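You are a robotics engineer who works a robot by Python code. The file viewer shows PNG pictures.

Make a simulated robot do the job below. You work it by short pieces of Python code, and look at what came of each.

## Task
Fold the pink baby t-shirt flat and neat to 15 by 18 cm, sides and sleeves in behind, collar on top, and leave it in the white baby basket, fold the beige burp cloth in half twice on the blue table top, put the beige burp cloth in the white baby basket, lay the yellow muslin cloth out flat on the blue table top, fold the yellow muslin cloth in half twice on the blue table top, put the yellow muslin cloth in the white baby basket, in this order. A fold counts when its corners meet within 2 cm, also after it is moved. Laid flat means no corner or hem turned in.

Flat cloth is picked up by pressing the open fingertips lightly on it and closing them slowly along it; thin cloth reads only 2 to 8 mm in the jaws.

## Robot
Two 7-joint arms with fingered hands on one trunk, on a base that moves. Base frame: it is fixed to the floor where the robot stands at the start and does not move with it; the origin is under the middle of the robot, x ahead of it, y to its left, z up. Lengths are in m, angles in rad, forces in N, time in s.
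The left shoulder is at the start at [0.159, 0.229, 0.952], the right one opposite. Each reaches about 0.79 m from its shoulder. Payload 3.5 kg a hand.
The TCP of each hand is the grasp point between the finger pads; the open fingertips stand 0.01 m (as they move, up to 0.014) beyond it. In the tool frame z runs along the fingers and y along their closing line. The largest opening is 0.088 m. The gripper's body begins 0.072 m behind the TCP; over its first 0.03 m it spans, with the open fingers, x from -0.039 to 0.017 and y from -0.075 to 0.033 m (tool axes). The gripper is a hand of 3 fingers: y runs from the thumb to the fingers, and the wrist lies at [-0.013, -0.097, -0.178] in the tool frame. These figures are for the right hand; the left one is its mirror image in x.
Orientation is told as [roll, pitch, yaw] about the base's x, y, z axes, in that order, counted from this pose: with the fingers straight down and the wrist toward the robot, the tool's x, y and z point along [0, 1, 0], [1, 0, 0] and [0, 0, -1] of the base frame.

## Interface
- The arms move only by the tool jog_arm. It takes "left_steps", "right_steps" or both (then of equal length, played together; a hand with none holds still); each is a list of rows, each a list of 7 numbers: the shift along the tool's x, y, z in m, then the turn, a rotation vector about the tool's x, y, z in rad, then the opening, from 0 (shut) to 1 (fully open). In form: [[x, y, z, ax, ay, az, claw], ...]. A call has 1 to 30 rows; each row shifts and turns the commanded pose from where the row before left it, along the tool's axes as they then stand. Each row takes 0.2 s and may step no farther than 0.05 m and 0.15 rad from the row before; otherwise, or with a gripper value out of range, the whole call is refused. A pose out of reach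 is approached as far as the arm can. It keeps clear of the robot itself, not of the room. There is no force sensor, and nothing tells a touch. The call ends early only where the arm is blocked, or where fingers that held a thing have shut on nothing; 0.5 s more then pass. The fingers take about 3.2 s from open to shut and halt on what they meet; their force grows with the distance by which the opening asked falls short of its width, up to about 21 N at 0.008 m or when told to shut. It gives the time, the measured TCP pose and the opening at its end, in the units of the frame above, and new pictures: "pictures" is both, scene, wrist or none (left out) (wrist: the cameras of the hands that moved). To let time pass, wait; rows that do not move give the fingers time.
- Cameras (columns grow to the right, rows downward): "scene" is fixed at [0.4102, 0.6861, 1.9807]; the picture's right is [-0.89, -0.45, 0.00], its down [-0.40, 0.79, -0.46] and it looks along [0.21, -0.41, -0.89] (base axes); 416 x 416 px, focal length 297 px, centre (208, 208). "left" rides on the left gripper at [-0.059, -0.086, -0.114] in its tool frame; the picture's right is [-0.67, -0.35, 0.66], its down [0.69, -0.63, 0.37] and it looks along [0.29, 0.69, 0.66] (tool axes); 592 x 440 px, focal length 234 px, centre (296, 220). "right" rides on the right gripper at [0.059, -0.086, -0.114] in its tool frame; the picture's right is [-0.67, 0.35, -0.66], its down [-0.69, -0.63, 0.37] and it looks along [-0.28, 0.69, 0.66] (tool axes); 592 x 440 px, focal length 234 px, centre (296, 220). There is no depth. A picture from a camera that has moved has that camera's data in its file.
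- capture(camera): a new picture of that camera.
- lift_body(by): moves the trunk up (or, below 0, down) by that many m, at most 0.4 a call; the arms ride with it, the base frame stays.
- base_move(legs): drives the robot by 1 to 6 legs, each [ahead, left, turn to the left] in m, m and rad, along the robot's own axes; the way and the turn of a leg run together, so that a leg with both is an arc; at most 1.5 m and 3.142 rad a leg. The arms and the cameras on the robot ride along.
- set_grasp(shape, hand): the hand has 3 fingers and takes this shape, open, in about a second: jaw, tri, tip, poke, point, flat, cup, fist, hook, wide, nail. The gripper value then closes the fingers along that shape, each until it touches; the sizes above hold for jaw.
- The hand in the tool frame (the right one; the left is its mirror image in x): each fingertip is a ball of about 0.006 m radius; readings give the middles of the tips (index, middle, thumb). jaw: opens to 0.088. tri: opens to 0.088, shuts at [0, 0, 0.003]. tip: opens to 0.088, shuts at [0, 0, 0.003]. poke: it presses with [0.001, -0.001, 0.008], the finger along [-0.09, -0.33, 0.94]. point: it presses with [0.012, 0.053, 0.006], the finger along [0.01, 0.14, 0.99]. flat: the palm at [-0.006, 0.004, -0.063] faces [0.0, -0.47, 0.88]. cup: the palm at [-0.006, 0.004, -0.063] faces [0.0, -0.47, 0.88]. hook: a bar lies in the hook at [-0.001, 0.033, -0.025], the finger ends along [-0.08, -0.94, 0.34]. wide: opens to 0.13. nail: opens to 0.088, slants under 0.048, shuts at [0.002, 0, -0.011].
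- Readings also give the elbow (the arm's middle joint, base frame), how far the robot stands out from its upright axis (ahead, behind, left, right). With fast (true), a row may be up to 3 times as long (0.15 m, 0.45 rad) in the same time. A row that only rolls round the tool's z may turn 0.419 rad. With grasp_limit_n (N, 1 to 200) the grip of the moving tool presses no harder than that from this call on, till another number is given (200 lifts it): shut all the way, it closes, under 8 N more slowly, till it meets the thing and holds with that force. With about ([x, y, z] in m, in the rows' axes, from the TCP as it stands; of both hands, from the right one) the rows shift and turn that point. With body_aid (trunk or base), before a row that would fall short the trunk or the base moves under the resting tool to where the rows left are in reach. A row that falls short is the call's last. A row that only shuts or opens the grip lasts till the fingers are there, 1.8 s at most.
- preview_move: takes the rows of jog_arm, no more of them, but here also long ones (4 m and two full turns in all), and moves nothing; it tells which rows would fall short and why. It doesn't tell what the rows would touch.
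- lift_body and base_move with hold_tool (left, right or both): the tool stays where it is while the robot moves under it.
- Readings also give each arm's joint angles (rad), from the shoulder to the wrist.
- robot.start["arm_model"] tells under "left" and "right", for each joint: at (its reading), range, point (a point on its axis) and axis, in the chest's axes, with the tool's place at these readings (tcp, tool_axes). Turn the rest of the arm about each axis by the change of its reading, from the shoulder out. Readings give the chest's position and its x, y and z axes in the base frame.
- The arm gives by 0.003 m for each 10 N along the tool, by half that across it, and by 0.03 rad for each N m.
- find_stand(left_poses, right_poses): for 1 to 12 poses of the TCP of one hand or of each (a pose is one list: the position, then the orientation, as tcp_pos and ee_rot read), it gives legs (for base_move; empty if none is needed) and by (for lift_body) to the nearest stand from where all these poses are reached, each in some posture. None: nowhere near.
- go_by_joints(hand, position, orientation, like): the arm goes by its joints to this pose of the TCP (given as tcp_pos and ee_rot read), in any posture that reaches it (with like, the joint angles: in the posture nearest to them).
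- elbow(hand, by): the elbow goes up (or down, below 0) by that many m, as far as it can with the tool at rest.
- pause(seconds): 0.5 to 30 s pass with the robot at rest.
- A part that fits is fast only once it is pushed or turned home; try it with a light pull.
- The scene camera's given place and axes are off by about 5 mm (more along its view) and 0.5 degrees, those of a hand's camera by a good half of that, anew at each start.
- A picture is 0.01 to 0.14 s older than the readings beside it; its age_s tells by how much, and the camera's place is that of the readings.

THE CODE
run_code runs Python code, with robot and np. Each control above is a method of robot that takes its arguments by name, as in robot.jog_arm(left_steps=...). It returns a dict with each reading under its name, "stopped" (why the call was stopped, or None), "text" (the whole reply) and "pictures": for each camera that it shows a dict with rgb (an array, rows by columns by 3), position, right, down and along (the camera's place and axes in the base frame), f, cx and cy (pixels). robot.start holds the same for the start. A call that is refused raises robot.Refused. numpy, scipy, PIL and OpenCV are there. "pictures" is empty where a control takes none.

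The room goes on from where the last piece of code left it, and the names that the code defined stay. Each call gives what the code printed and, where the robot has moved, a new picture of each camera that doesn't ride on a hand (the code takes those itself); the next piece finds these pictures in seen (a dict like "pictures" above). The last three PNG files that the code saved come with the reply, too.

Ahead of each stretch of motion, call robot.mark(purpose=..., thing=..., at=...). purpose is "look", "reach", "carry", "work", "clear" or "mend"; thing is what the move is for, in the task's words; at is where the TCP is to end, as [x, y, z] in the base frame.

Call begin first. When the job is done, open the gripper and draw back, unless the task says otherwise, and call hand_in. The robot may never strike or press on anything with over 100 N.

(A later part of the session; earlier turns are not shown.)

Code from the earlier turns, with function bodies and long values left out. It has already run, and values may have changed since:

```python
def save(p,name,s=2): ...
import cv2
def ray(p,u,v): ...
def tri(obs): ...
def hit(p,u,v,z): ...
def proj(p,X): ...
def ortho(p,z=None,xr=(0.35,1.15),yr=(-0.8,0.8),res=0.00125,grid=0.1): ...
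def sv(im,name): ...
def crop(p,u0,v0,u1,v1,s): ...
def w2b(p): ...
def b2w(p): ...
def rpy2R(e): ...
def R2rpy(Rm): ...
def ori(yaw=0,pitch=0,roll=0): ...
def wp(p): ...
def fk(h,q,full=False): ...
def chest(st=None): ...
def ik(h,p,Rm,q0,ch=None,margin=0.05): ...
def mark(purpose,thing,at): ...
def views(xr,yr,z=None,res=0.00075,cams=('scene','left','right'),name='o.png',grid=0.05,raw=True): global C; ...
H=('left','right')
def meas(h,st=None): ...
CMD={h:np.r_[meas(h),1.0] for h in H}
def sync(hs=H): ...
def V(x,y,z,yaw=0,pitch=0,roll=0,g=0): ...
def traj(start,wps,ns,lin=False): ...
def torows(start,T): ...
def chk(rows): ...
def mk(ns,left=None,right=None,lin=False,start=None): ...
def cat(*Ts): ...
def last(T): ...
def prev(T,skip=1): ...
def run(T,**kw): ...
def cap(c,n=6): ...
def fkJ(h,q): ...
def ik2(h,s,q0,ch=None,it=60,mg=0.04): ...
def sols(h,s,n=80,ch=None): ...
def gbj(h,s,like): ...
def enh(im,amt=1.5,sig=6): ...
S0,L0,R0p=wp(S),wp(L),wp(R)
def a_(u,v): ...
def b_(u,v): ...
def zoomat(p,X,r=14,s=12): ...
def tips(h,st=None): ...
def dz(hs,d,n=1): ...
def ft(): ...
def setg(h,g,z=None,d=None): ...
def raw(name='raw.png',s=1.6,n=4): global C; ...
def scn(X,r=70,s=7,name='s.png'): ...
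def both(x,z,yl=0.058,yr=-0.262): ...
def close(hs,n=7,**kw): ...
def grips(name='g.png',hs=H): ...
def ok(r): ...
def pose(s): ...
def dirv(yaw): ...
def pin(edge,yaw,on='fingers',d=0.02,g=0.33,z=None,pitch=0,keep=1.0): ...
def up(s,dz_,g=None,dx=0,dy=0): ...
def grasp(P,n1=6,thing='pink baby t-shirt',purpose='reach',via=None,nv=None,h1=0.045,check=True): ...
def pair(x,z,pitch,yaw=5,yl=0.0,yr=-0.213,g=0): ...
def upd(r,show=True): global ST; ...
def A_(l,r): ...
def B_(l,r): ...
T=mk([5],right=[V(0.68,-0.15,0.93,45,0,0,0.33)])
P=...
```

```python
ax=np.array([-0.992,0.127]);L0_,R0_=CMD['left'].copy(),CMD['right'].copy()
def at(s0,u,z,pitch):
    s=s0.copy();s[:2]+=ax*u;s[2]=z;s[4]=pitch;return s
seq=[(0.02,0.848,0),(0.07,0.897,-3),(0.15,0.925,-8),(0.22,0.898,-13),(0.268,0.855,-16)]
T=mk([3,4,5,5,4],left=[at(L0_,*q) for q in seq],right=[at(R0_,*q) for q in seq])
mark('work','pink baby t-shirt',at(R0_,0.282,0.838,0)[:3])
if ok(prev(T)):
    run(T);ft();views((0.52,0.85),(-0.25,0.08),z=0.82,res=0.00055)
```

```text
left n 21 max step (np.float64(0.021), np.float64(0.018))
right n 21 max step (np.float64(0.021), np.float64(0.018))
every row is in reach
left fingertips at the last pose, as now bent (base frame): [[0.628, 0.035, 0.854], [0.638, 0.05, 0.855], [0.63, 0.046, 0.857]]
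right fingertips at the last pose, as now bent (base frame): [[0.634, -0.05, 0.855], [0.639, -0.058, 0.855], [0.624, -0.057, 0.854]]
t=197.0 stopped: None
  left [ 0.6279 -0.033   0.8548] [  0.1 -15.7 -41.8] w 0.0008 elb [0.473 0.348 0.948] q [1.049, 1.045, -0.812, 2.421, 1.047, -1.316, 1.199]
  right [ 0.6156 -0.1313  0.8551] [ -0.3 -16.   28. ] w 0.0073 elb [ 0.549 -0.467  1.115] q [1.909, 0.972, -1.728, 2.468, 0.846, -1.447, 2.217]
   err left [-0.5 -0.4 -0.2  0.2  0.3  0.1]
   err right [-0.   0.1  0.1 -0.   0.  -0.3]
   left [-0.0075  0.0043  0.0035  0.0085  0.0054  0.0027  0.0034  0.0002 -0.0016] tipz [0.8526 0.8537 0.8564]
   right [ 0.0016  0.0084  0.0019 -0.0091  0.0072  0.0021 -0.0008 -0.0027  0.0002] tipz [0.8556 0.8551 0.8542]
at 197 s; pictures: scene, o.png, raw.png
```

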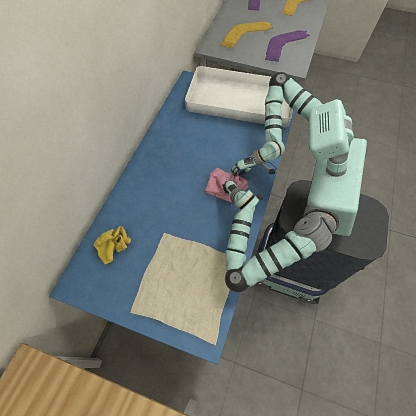

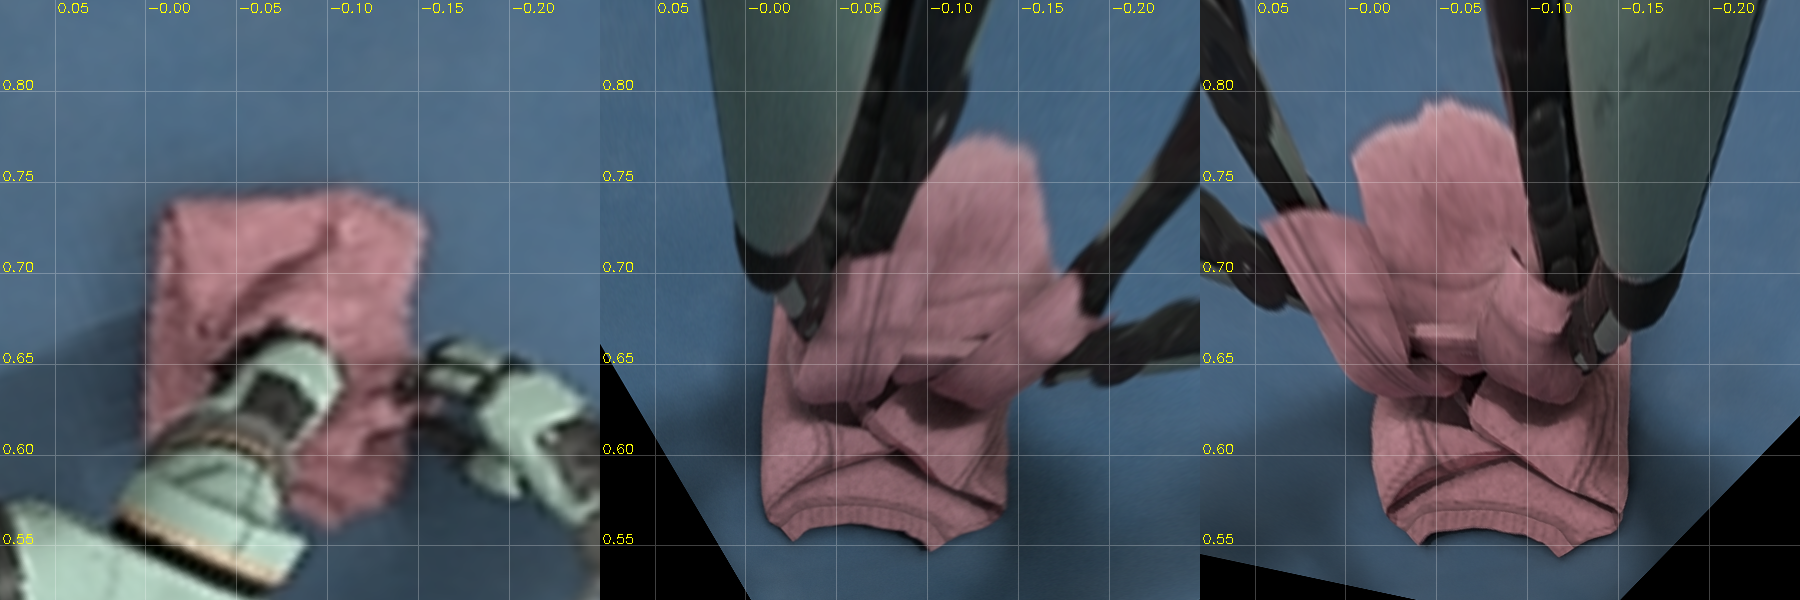

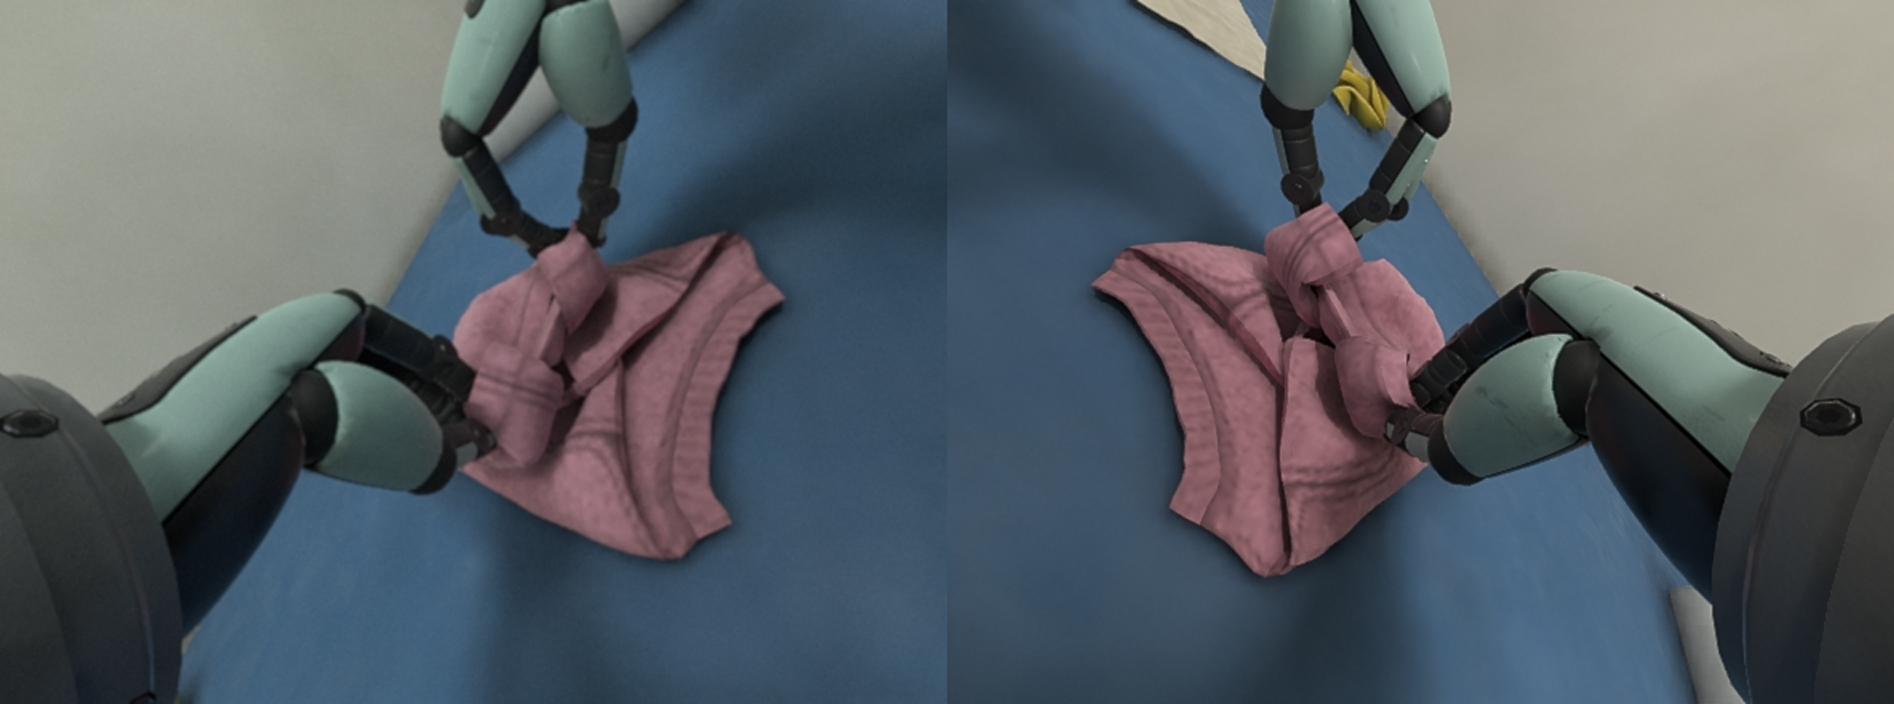

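```python
l1=at(L0_,0.287,0.835,-12);r1=at(R0_,0.287,0.835,-6);l1[1]+=0.005;r1[1]-=0.003;r1[3]=33
l2=l1.copy();r2=r1.copy();l2[6]=r2[6]=0.28;l2[:2]-=0.008*dirv(l2[3]);r2[:2]-=0.008*dirv(r2[3]);l2[4]=-8;r2[4]=-2
l3=up(l2,0.04,0.33,dy=0.008);r3=up(r2,0.04,0.33,dy=-0.008);r3[4]=0;l3[4]=-3
T=mk([4,5,3,5],left=[l1,l2,l3,V(0.63,0.05,0.95,-45,0,0,0.45)],right=[r1,r2,r3,V(0.63,-0.23,0.95,45,0,0,0.2)])
mark('work','pink baby t-shirt',r1[:3])
if ok(prev(T)):
    run(T);views((0.5,0.83),(-0.25,0.08),z=0.82,res=0.00055)
```

```text
left n 17 max step (np.float64(0.027), np.float64(0.034))
right n 17 max step (np.float64(0.033), np.float64(0.066))
every row is in reach
left fingertips at the last pose, as now bent (base frame): [[0.618, 0.118, 0.948], [0.629, 0.13, 0.948], [0.621, 0.128, 0.952]]
right fingertips at the last pose, as now bent (base frame): [[0.658, -0.144, 0.948], [0.665, -0.151, 0.948], [0.652, -0.154, 0.95]]
t=201.0 stopped: None
  left [0.6296 0.0496 0.9505] [  0.1   0.  -45.3] w 0.0391 elb [0.454 0.383 1.063] q [1.339, 1.36, -0.681, 2.283, 1.902, -1.438, 0.904]
  right [ 0.6299 -0.2305  0.9506] [ 0.2 -0.2 44.7] w 0.0189 elb [ 0.439 -0.561  1.183] q [2.192, 1.468, -1.707, 2.302, 1.792, -0.909, 0.845]
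   err left [-0.4 -0.4  0.5 -0.3  0.   0.1]
   err right [-0.1 -0.5  0.6 -0.3 -0.2  0.2]
at 201 s; pictures: scene, o.png, raw.png
```

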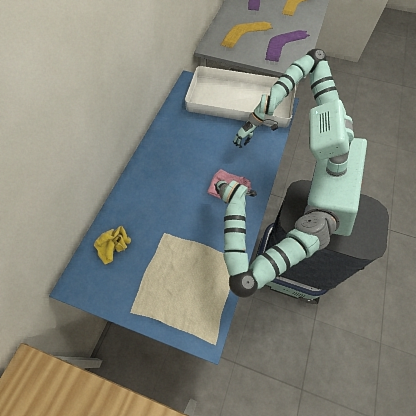

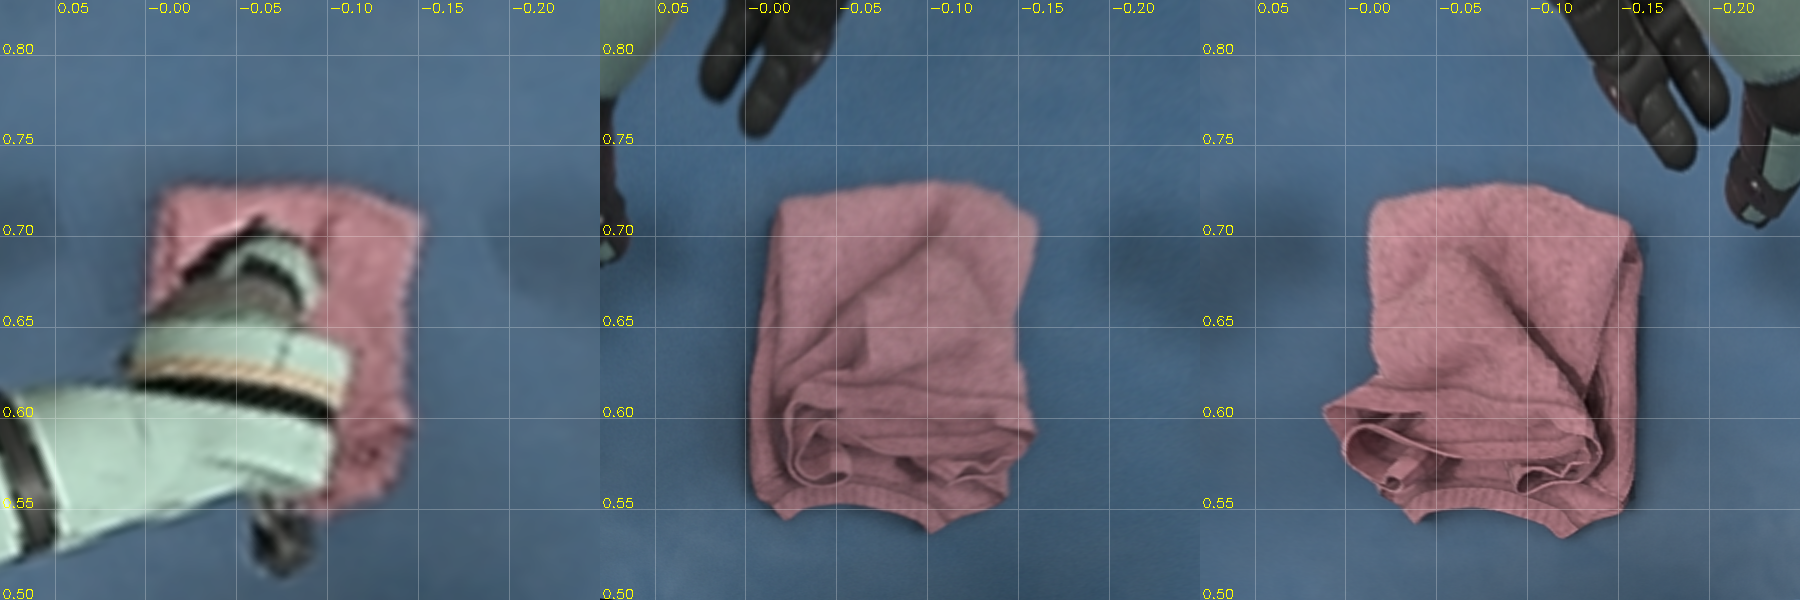

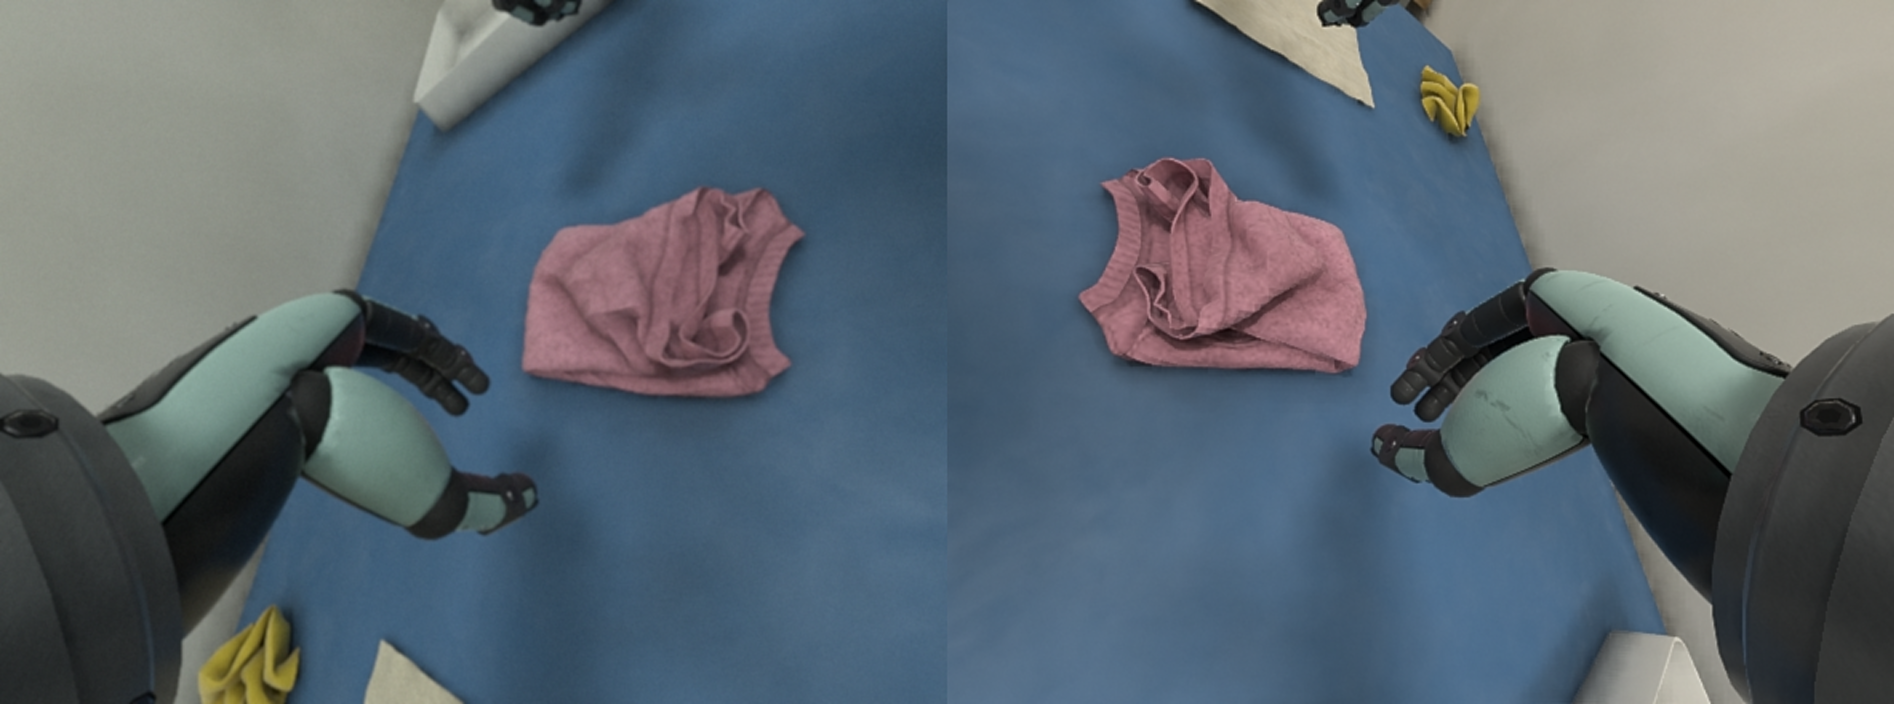

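```python
T=mk([10],right=[V(0.59,-0.555,0.95,3,0,0,0.0)])
mark('mend','white baby basket',[0.58,-0.468,0.845])
if ok(prev(T)):
    run(T)
    C={c:cap(c,6) for c in ('scene','left','right')}
    sv(np.hstack([ortho(C[c],z=0.863,xr=(0.42,1.1),yr=(-0.85,-0.35),res=0.0009,grid=0.05) for c in ('scene','left','right')]),'o.png')
    sv(cv2.resize(np.hstack([C['left']['rgb'],C['right']['rgb']]),None,fx=1.6,fy=1.6,interpolation=cv2.INTER_CUBIC),'raw.png')
```

```text
right n 10 max step (np.float64(0.048), np.float64(0.108))
every row is in reach
right fingertips at the last pose, as now bent (base frame): [[0.664, -0.472, 0.949], [0.67, -0.485, 0.948], [0.641, -0.48, 0.949]]
t=203.5 stopped: None
  left [0.6295 0.0487 0.9505] [  0.1   0.1 -45.2] w 0.0391 elb [0.455 0.382 1.062] q [1.34, 1.358, -0.681, 2.281, 1.902, -1.44, 0.906]
  right [ 0.5892 -0.5555  0.9504] [0.2 0.1 2.7] w 0.0 elb [ 0.207 -0.621  1.11 ] q [2.138, 2.32, -1.787, 2.171, 1.943, -1.164, 0.579]
   err right [-0.8 -0.5  0.4 -0.3  0.1  0.2]
at 203 s; pictures: scene, o.png, raw.png
```

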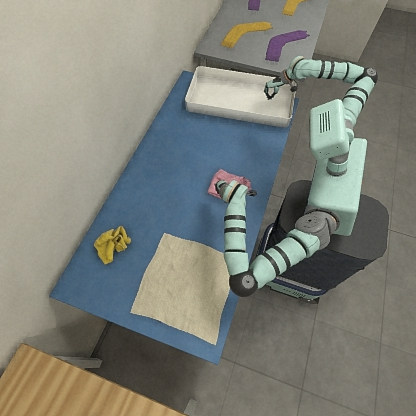

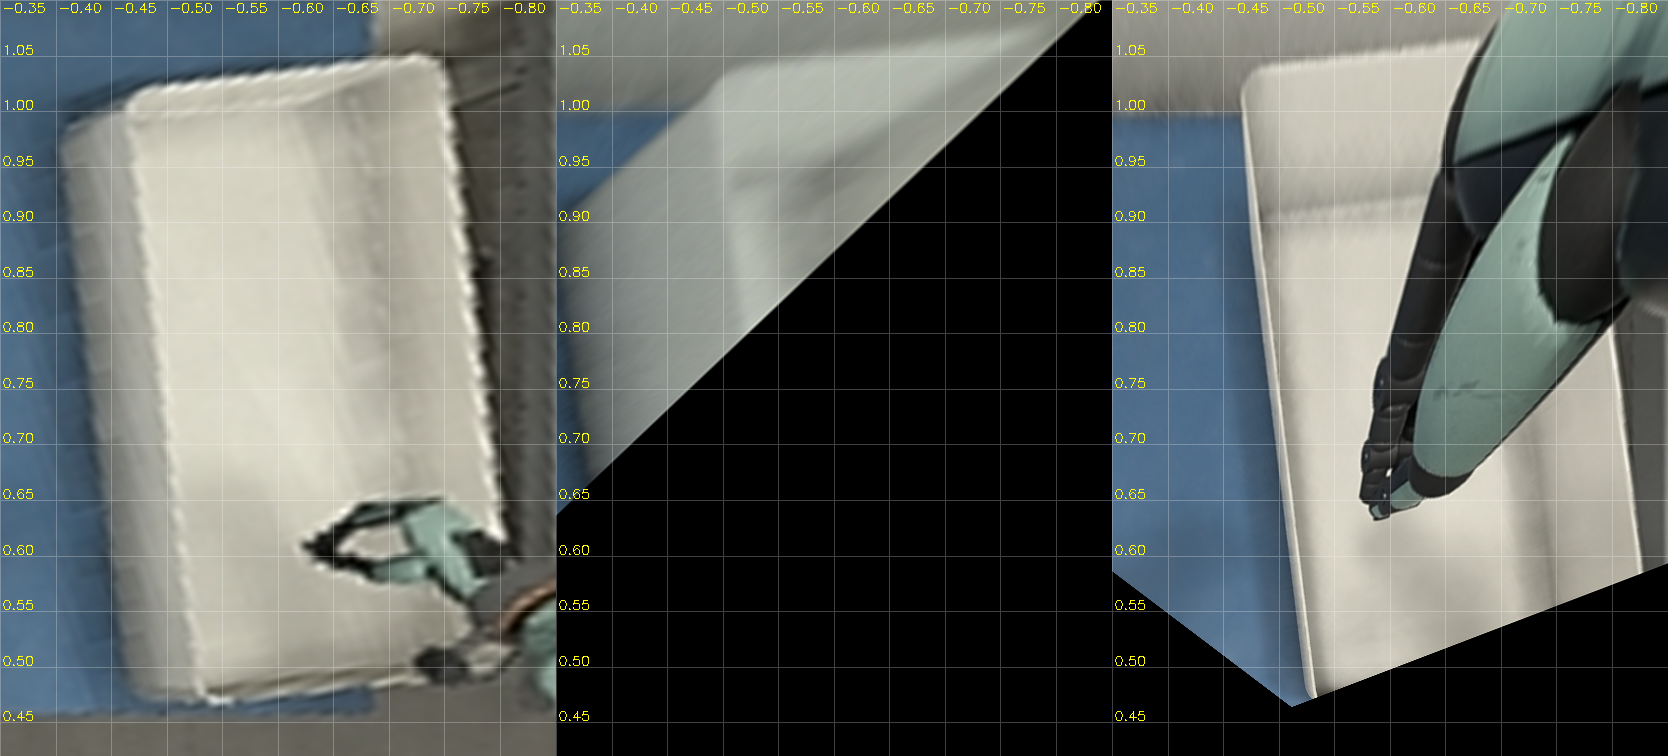

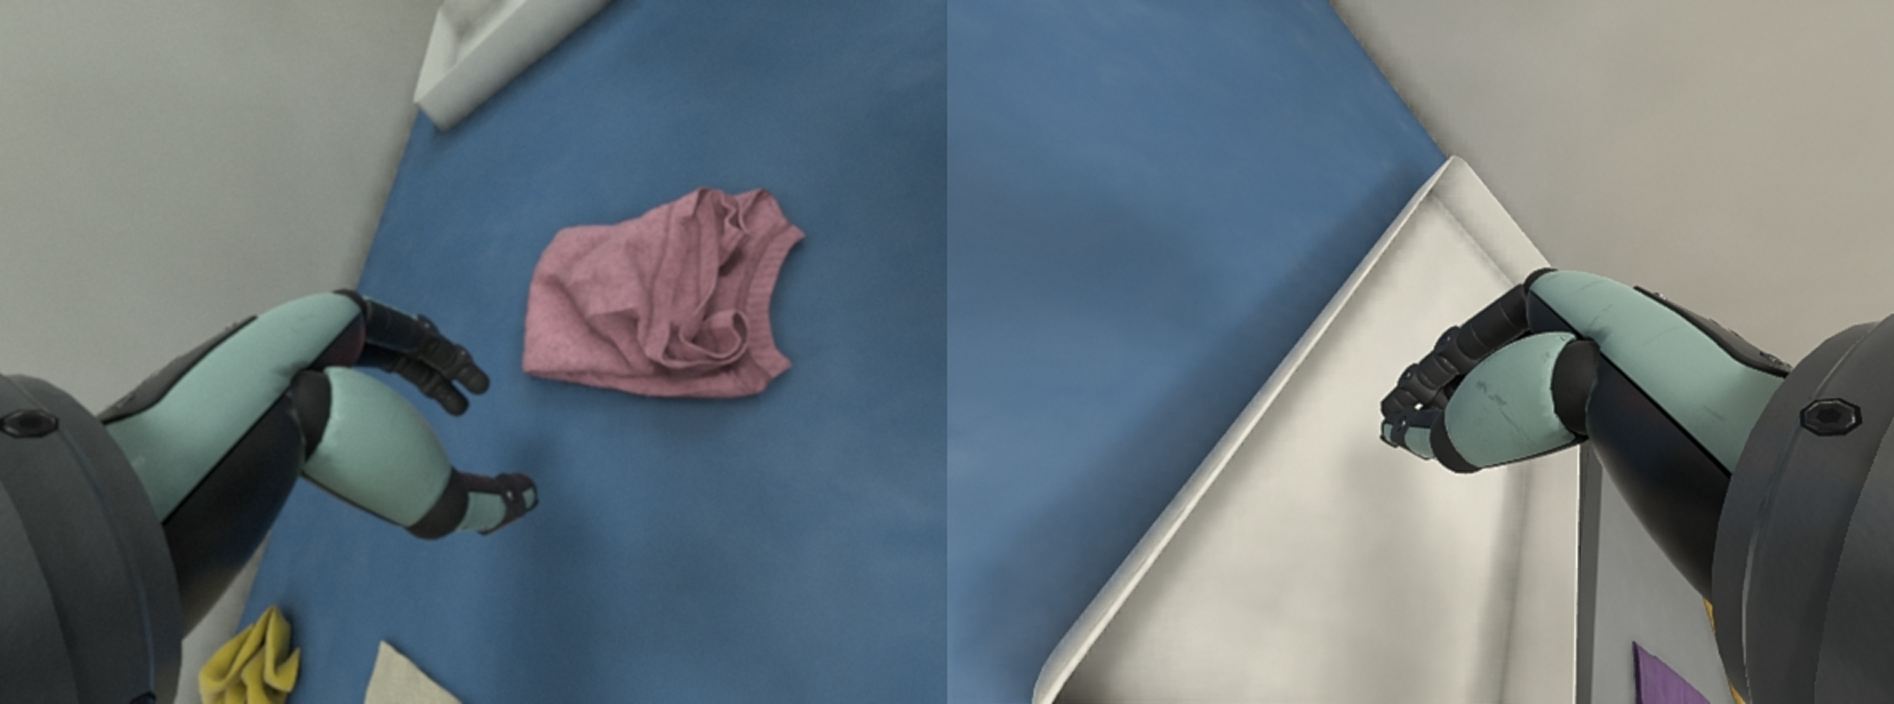

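```python
T=mk([5,2,8],right=[V(0.588,-0.553,0.856,2),V(0.588,-0.54,0.848,2),V(0.592,-0.485,0.848,2)])
mark('mend','white baby basket',[0.592,-0.468,0.848])
def bask():
    Cs=cap('scene',8)
    a=[ortho(p,z=0.872,xr=(0.42,1.1),yr=(-0.83,-0.33),res=0.001,grid=0.05) for p in (S0,Cs)]
    sv(np.hstack(a+[(a[0]//2+a[1]//2)]),'o.png')
if ok(prev(T)):
    run(T);bask()
```

```text
right n 15 max step (np.float64(0.026), np.float64(0.005))
every row is in reach
right fingertips at the last pose, as now bent (base frame): [[0.649, -0.404, 0.845], [0.652, -0.417, 0.845], [0.644, -0.41, 0.846]]
t=206.8 stopped: None
  left [0.6295 0.0486 0.9506] [  0.2   0.1 -45.2] w 0.0391 elb [0.455 0.383 1.062] q [1.347, 1.361, -0.679, 2.283, 1.908, -1.442, 0.909]
  right [ 0.592  -0.4864  0.8484] [-0.1  0.   1.8] w 0.0 elb [ 0.249 -0.627  1.115] q [2.107, 2.169, -2.121, 2.386, 1.295, -0.881, 1.052]
   err right [-0.  -1.4  0.4 -0.2  0.  -0.1]
at 207 s; pictures: scene, o.png
```

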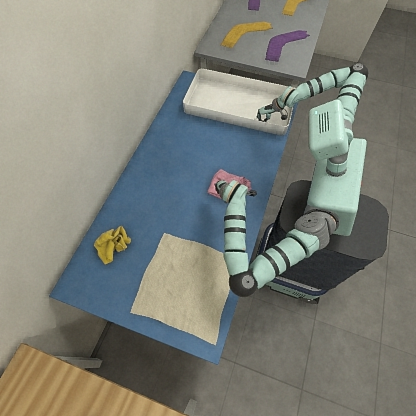

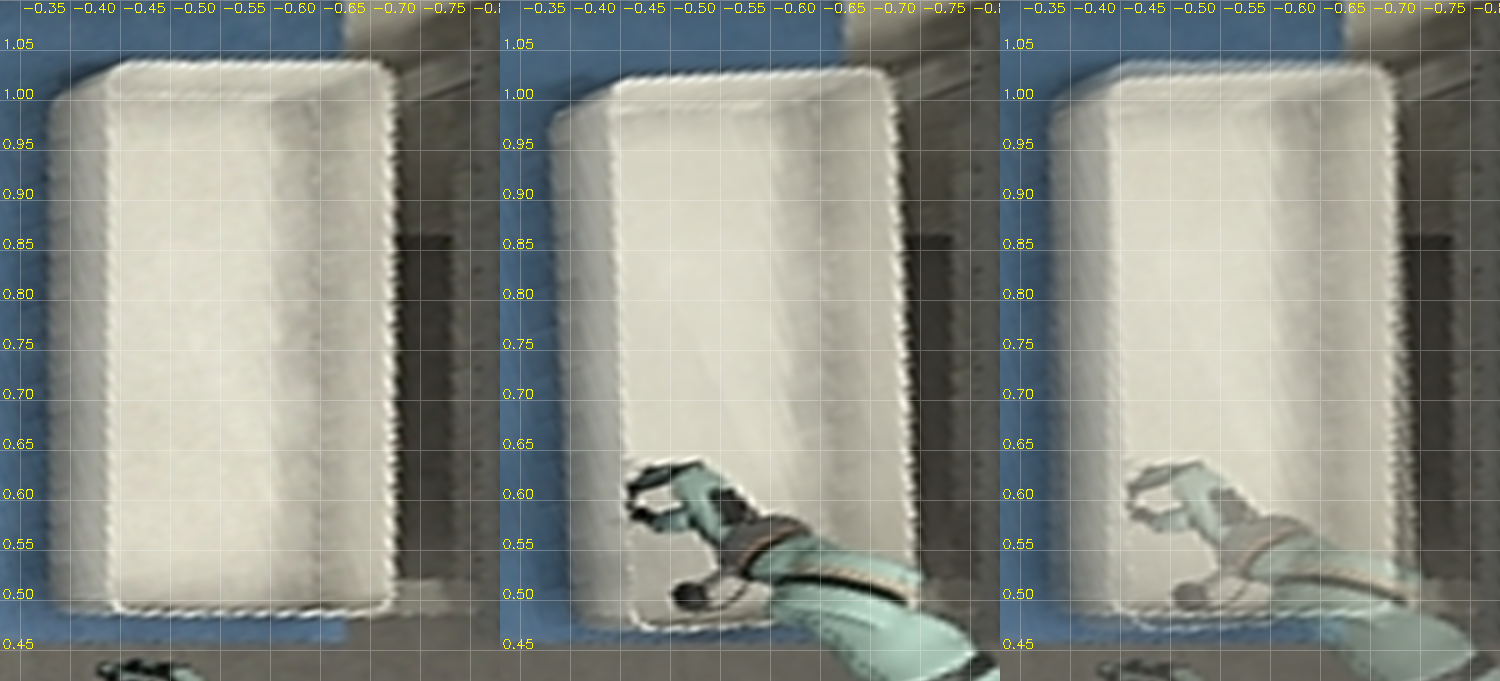

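```python
T=mk([3,1,4],right=[V(0.596,-0.468,0.848,2),V(0.596,-0.474,0.852,2),V(0.598,-0.48,0.93,8,0,0,0.2)])
mark('mend','white baby basket',[0.596,-0.468,0.848])
if ok(prev(T)):
    run(T);bask()
def span(th,fi,z,keep=0.5,pitch=0):
    th=np.array(th);fi=np.array(fi);d=fi-th;Ln=np.linalg.norm(d);yaw=np.degrees(np.arctan2(d[1],d[0]));hg=Ln/2
    c=(th+fi)/2;b=c+d/Ln*(hg-0.006)*keep
    return V(*c,z,yaw,pitch,0,(hg-0.006)/0.044),V(*b,z,yaw,pitch,0,0)
P={'left':span((0.541,-0.006),(0.615,-0.041),0.8105,0.5,-2),'right':span((0.538,-0.150),(0.606,-0.117),0.8105,0.5,-2)}
print(P)
T=mk([9,4,3,14],left=[up(P['left'][0],0.09,dy=0.01),up(P['left'][0],0.04),P['left'][0],P['left'][1]],right=[up(P['right'][0],0.1,dy=-0.03),up(P['right'][0],0.04),P['right'][0],P['right'][1]])
r=prev(T)
```

```text
right n 8 max step (np.float64(0.027), np.float64(0.036))
every row is in reach
right fingertips at the last pose, as now bent (base frame): [[0.652, -0.396, 0.927], [0.658, -0.411, 0.927], [0.651, -0.406, 0.93]]
t=208.8 stopped: None
  left [0.6296 0.0489 0.9504] [  0.1   0.1 -45.2] w 0.0391 elb [0.455 0.382 1.062] q [1.344, 1.36, -0.681, 2.283, 1.906, -1.442, 0.908]
  right [ 0.5977 -0.4809  0.9306] [0.  0.1 8.1] w 0.0185 elb [ 0.239 -0.627  1.112] q [2.22, 2.215, -1.894, 2.337, 1.778, -1.122, 0.789]
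   err right [-0.3 -0.9  0.6  0.1  0.1  0. ]
{'left': (array([  0.578 ,  -0.0235,   0.8105, -25.3129,  -2.    ,   0.    ,   0.7939]), array([  0.5938,  -0.031 ,   0.8105, -25.3129,  -2.    ,   0.    ,   0.    ])), 'right': (array([ 0.572 , -0.1335,  0.8105, 25.887 , -2.    ,  0.    ,  0.7225]), array([ 0.5863, -0.1266,  0.8105, 25.887 , -2.    ,  0.    ,  0.    ]))}
left n 30 max step (np.float64(0.016), np.float64(0.057))
right n 30 max step (np.float64(0.05), np.float64(0.052))
left hand would fall short: row 9 (row 9: joint 4, 6 at its end (1 is at the shoulder); short by 0.01 m and 0.017 rad; another posture of the arm reaches the last pose; with body_aid the robot looks for a place from which the rows are in reach)
right hand would fall short: row 9, 10, 11, 12, 13, 14, 15, 24 (row 9: joint 2 at its end (1 is at the shoulder); short by 0.014 m and 0.0 rad; another posture of the arm reaches the last pose; with body_aid the robot looks for a place from which the rows are in reach)
left fingertips at the last pose, as now bent (base frame): [[0.615, 0.029, 0.809], [0.62, 0.043, 0.809], [0.568, 0.05, 0.808]]
right fingertips at the last pose, as now bent (base frame): [[0.607, -0.042, 0.808], [0.615, -0.054, 0.808], [0.585, -0.062, 0.808]]
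at 209 s; pictures: scene, o.png
```

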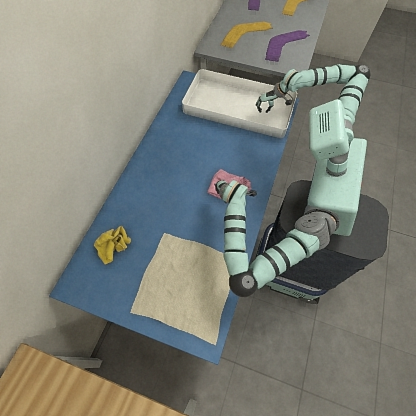

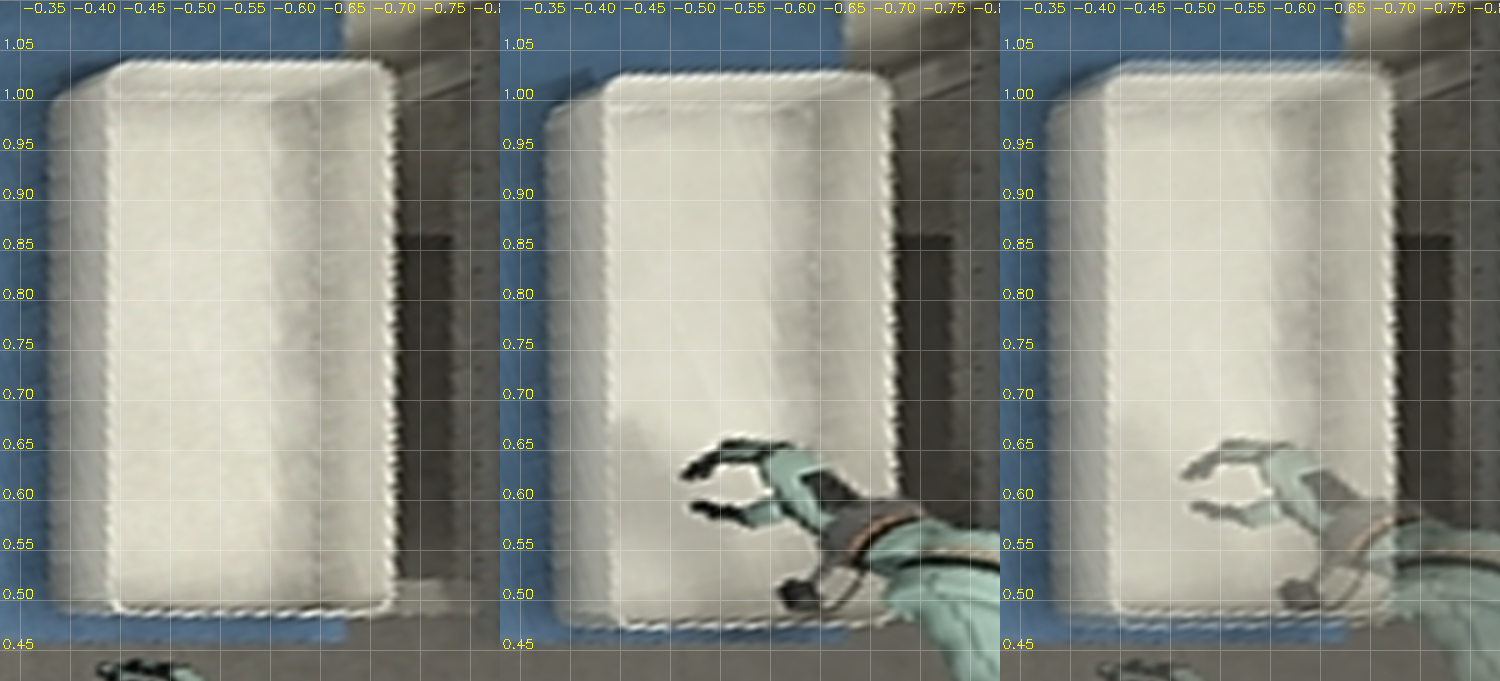

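```python
mark('reach','pink baby t-shirt',P['right'][1][:3])
T=mk([11],left=[V(0.655,0.0,0.93,-32,0,0,0.8)],right=[V(0.655,-0.19,0.93,32,0,0,0.72)])
if ok(prev(T)):
    run(T)
    upd(robot.base_move(legs=[[-0.08,0,0]]));sync();print(chest()[0])
    T=mk([4,4,14],left=[up(P['left'][0],0.05),P['left'][0],P['left'][1]],right=[up(P['right'][0],0.05),P['right'][0],P['right'][1]])
    r=prev(T)
    views((0.5,0.76),(-0.22,0.06),z=0.83,res=0.00045,grid=0.02)
```

```text
left n 11 max step (np.float64(0.008), np.float64(0.031))
right n 11 max step (np.float64(0.04), np.float64(0.057))
every row is in reach
left fingertips at the last pose, as now bent (base frame): [[0.67, 0.065, 0.927], [0.677, 0.079, 0.927], [0.626, 0.091, 0.928]]
right fingertips at the last pose, as now bent (base frame): [[0.681, -0.096, 0.927], [0.69, -0.107, 0.927], [0.662, -0.118, 0.928]]
t=211.3 stopped: None
  left [0.6548 0.     0.9302] [ -0.2   0.1 -32.3] w 0.0695 elb [0.508 0.336 1.053] q [1.491, 1.145, -0.876, 2.241, 1.688, -1.595, 1.354]
  right [ 0.6548 -0.1895  0.9301] [-0.2  0.  31.7] w 0.0611 elb [ 0.485 -0.509  1.201] q [2.272, 1.232, -1.817, 2.246, 1.543, -0.969, 1.377]
   err left [-0.2  0.   0.2 -0.3  0.1 -0.2]
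   err right [-0.2  0.5  0.1 -0.3  0.  -0.2]
t=213.0 stopped: None
  left [ 0.5748 -0.0011  0.9298] [ -0.2   0.1 -32.3] w 0.0697 elb [0.428 0.335 1.053] q [1.489, 1.145, -0.876, 2.238, 1.686, -1.595, 1.353]
  right [ 0.5745 -0.191   0.9297] [-0.1  0.  31.6] w 0.0613 elb [ 0.404 -0.509  1.201] q [2.269, 1.232, -1.817, 2.244, 1.543, -0.965, 1.375]
[ 0.1438 -0.1004  1.0479]
left n 22 max step (np.float64(0.024), np.float64(0.044))
right n 22 max step (np.float64(0.03), np.float64(0.036))
every row is in reach
left fingertips at the last pose, as now bent (base frame): [[0.63, 0.025, 0.809], [0.635, 0.038, 0.81], [0.553, 0.055, 0.807]]
right fingertips at the last pose, as now bent (base frame): [[0.626, -0.029, 0.809], [0.634, -0.042, 0.809], [0.565, -0.074, 0.807]]
at 213 s; pictures: scene, o.png, raw.png
```

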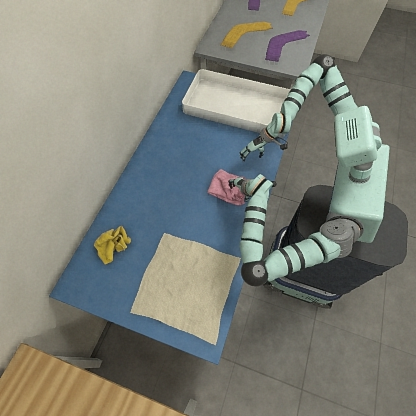

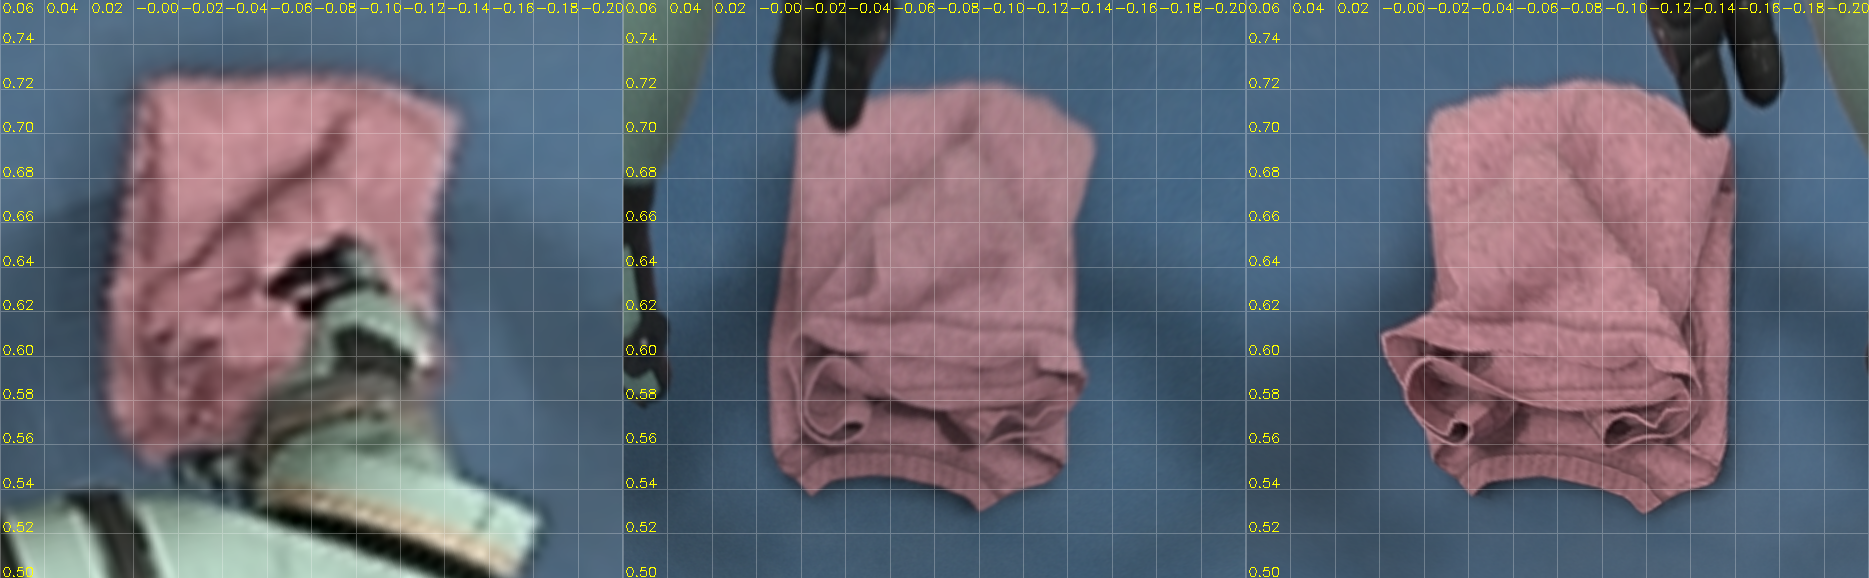

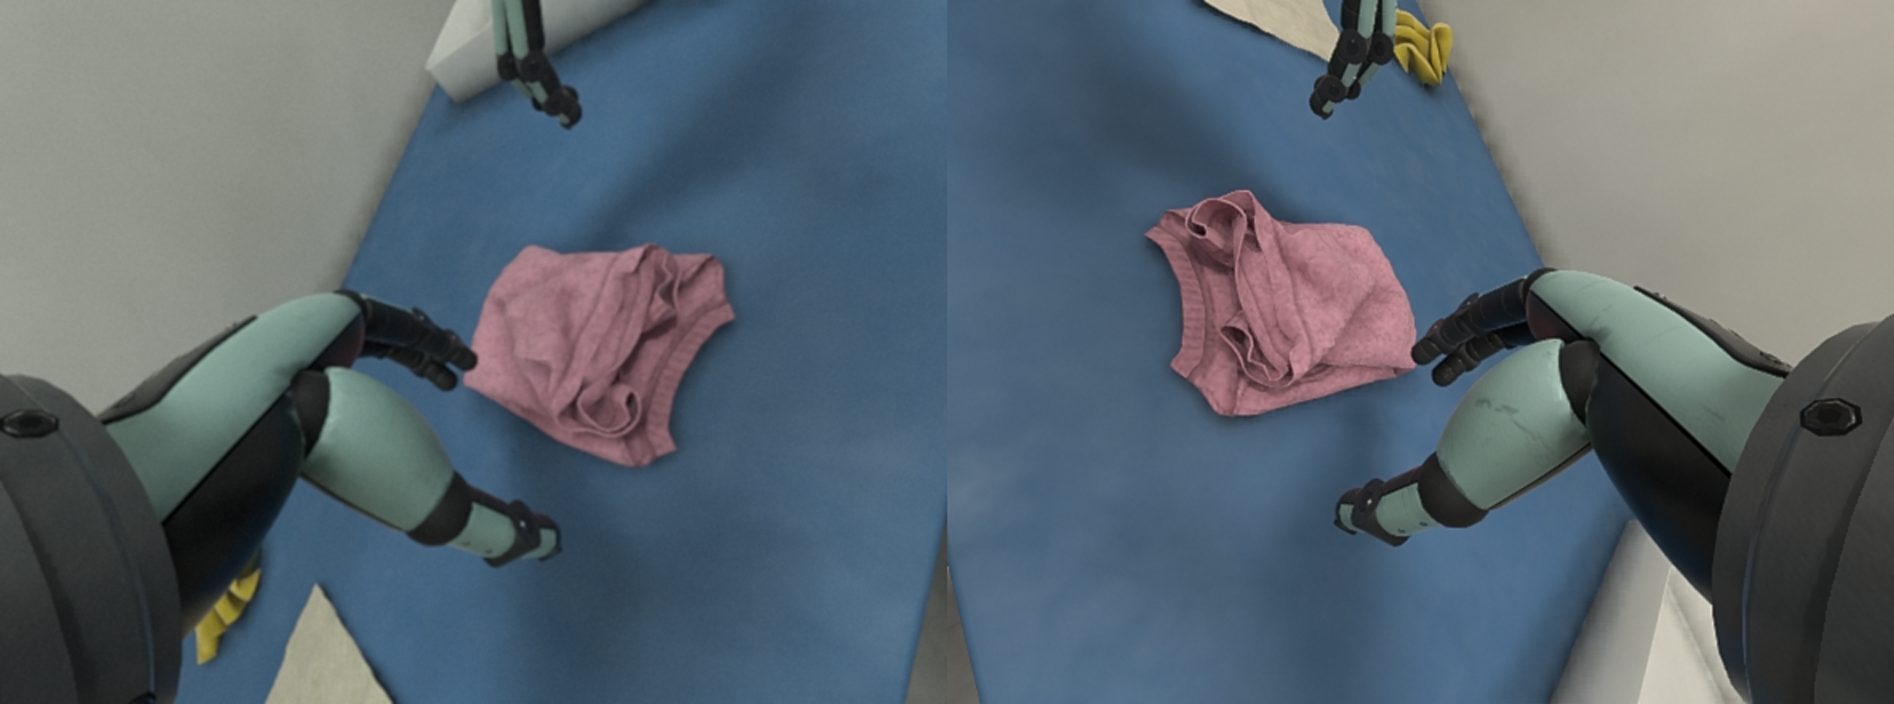

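```python
T=mk([4,5],left=[up(P['left'][0],0.05),P['left'][0]],right=[up(P['right'][0],0.05),P['right'][0]])
mark('reach','pink baby t-shirt',P['right'][1][:3])
r=run(T);ft()
a=np.hstack([crop(cap(h,3),180,120,440,380,3) for h in H])
if not r['stopped']:
    run(mk([16,1],left=[P['left'][1]]*2,right=[P['right'][1]]*2,lin=True));ft()
sv(np.vstack([a,np.hstack([crop(cap(h,3),180,120,440,380,3) for h in H])]),'g.png')
```

```text
t=215.3 stopped: None
  left [ 0.5773 -0.0236  0.8146] [  0.3  -2.8 -25.3] w 0.0697 elb [0.433 0.314 0.972] q [1.267, 0.97, -1.049, 2.238, 1.178, -1.567, 1.562]
  right [ 0.5715 -0.1328  0.8151] [-0.3 -2.9 25.8] w 0.0613 elb [ 0.477 -0.44   1.131] q [2.0, 0.888, -1.845, 2.192, 1.038, -1.136, 1.984]
   err left [-0.7 -0.1  4.1  0.  -0.8  0.3]
   err right [-0.5  0.7  4.6 -0.  -0.9 -0.3]
   left [-0.0052  0.0421  0.003   0.0085  0.0429  0.0022 -0.0003 -0.0412  0.0023] tipz [0.8136 0.8145 0.8103]
   right [ 0.0058  0.0378  0.0034 -0.0094  0.0368  0.0022  0.0003 -0.0375  0.0025] tipz [0.8136 0.8148 0.8107]
t=220.0 stopped: None
  left [ 0.5925 -0.0318  0.8162] [  0.2  -2.6 -25.3] w 0.0147 elb [0.441 0.304 0.972] q [1.292, 0.937, -1.047, 2.169, 1.192, -1.55, 1.524]
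  right [ 0.5853 -0.1261  0.8156] [-0.3 -2.5 25.7] w 0.0128 elb [ 0.48  -0.432  1.131] q [2.007, 0.864, -1.838, 2.128, 1.072, -1.101, 1.932]
   err left [-1.3 -0.8  5.7 -0.  -0.6  0.2]
   err right [-1.   0.5  5.1 -0.2 -0.5 -0.3]
   left [-0.0055  0.0193  0.0031  0.0096  0.0176  0.0033 -0.001  -0.0085  0.0034] tipz [0.8139 0.8137 0.8124]
   right [ 0.0062  0.0096  0.0016 -0.0092  0.0122  0.0019  0.0008 -0.006  -0.0007] tipz [0.8144 0.8143 0.816 ]
at 223 s; pictures: scene, g.png
```

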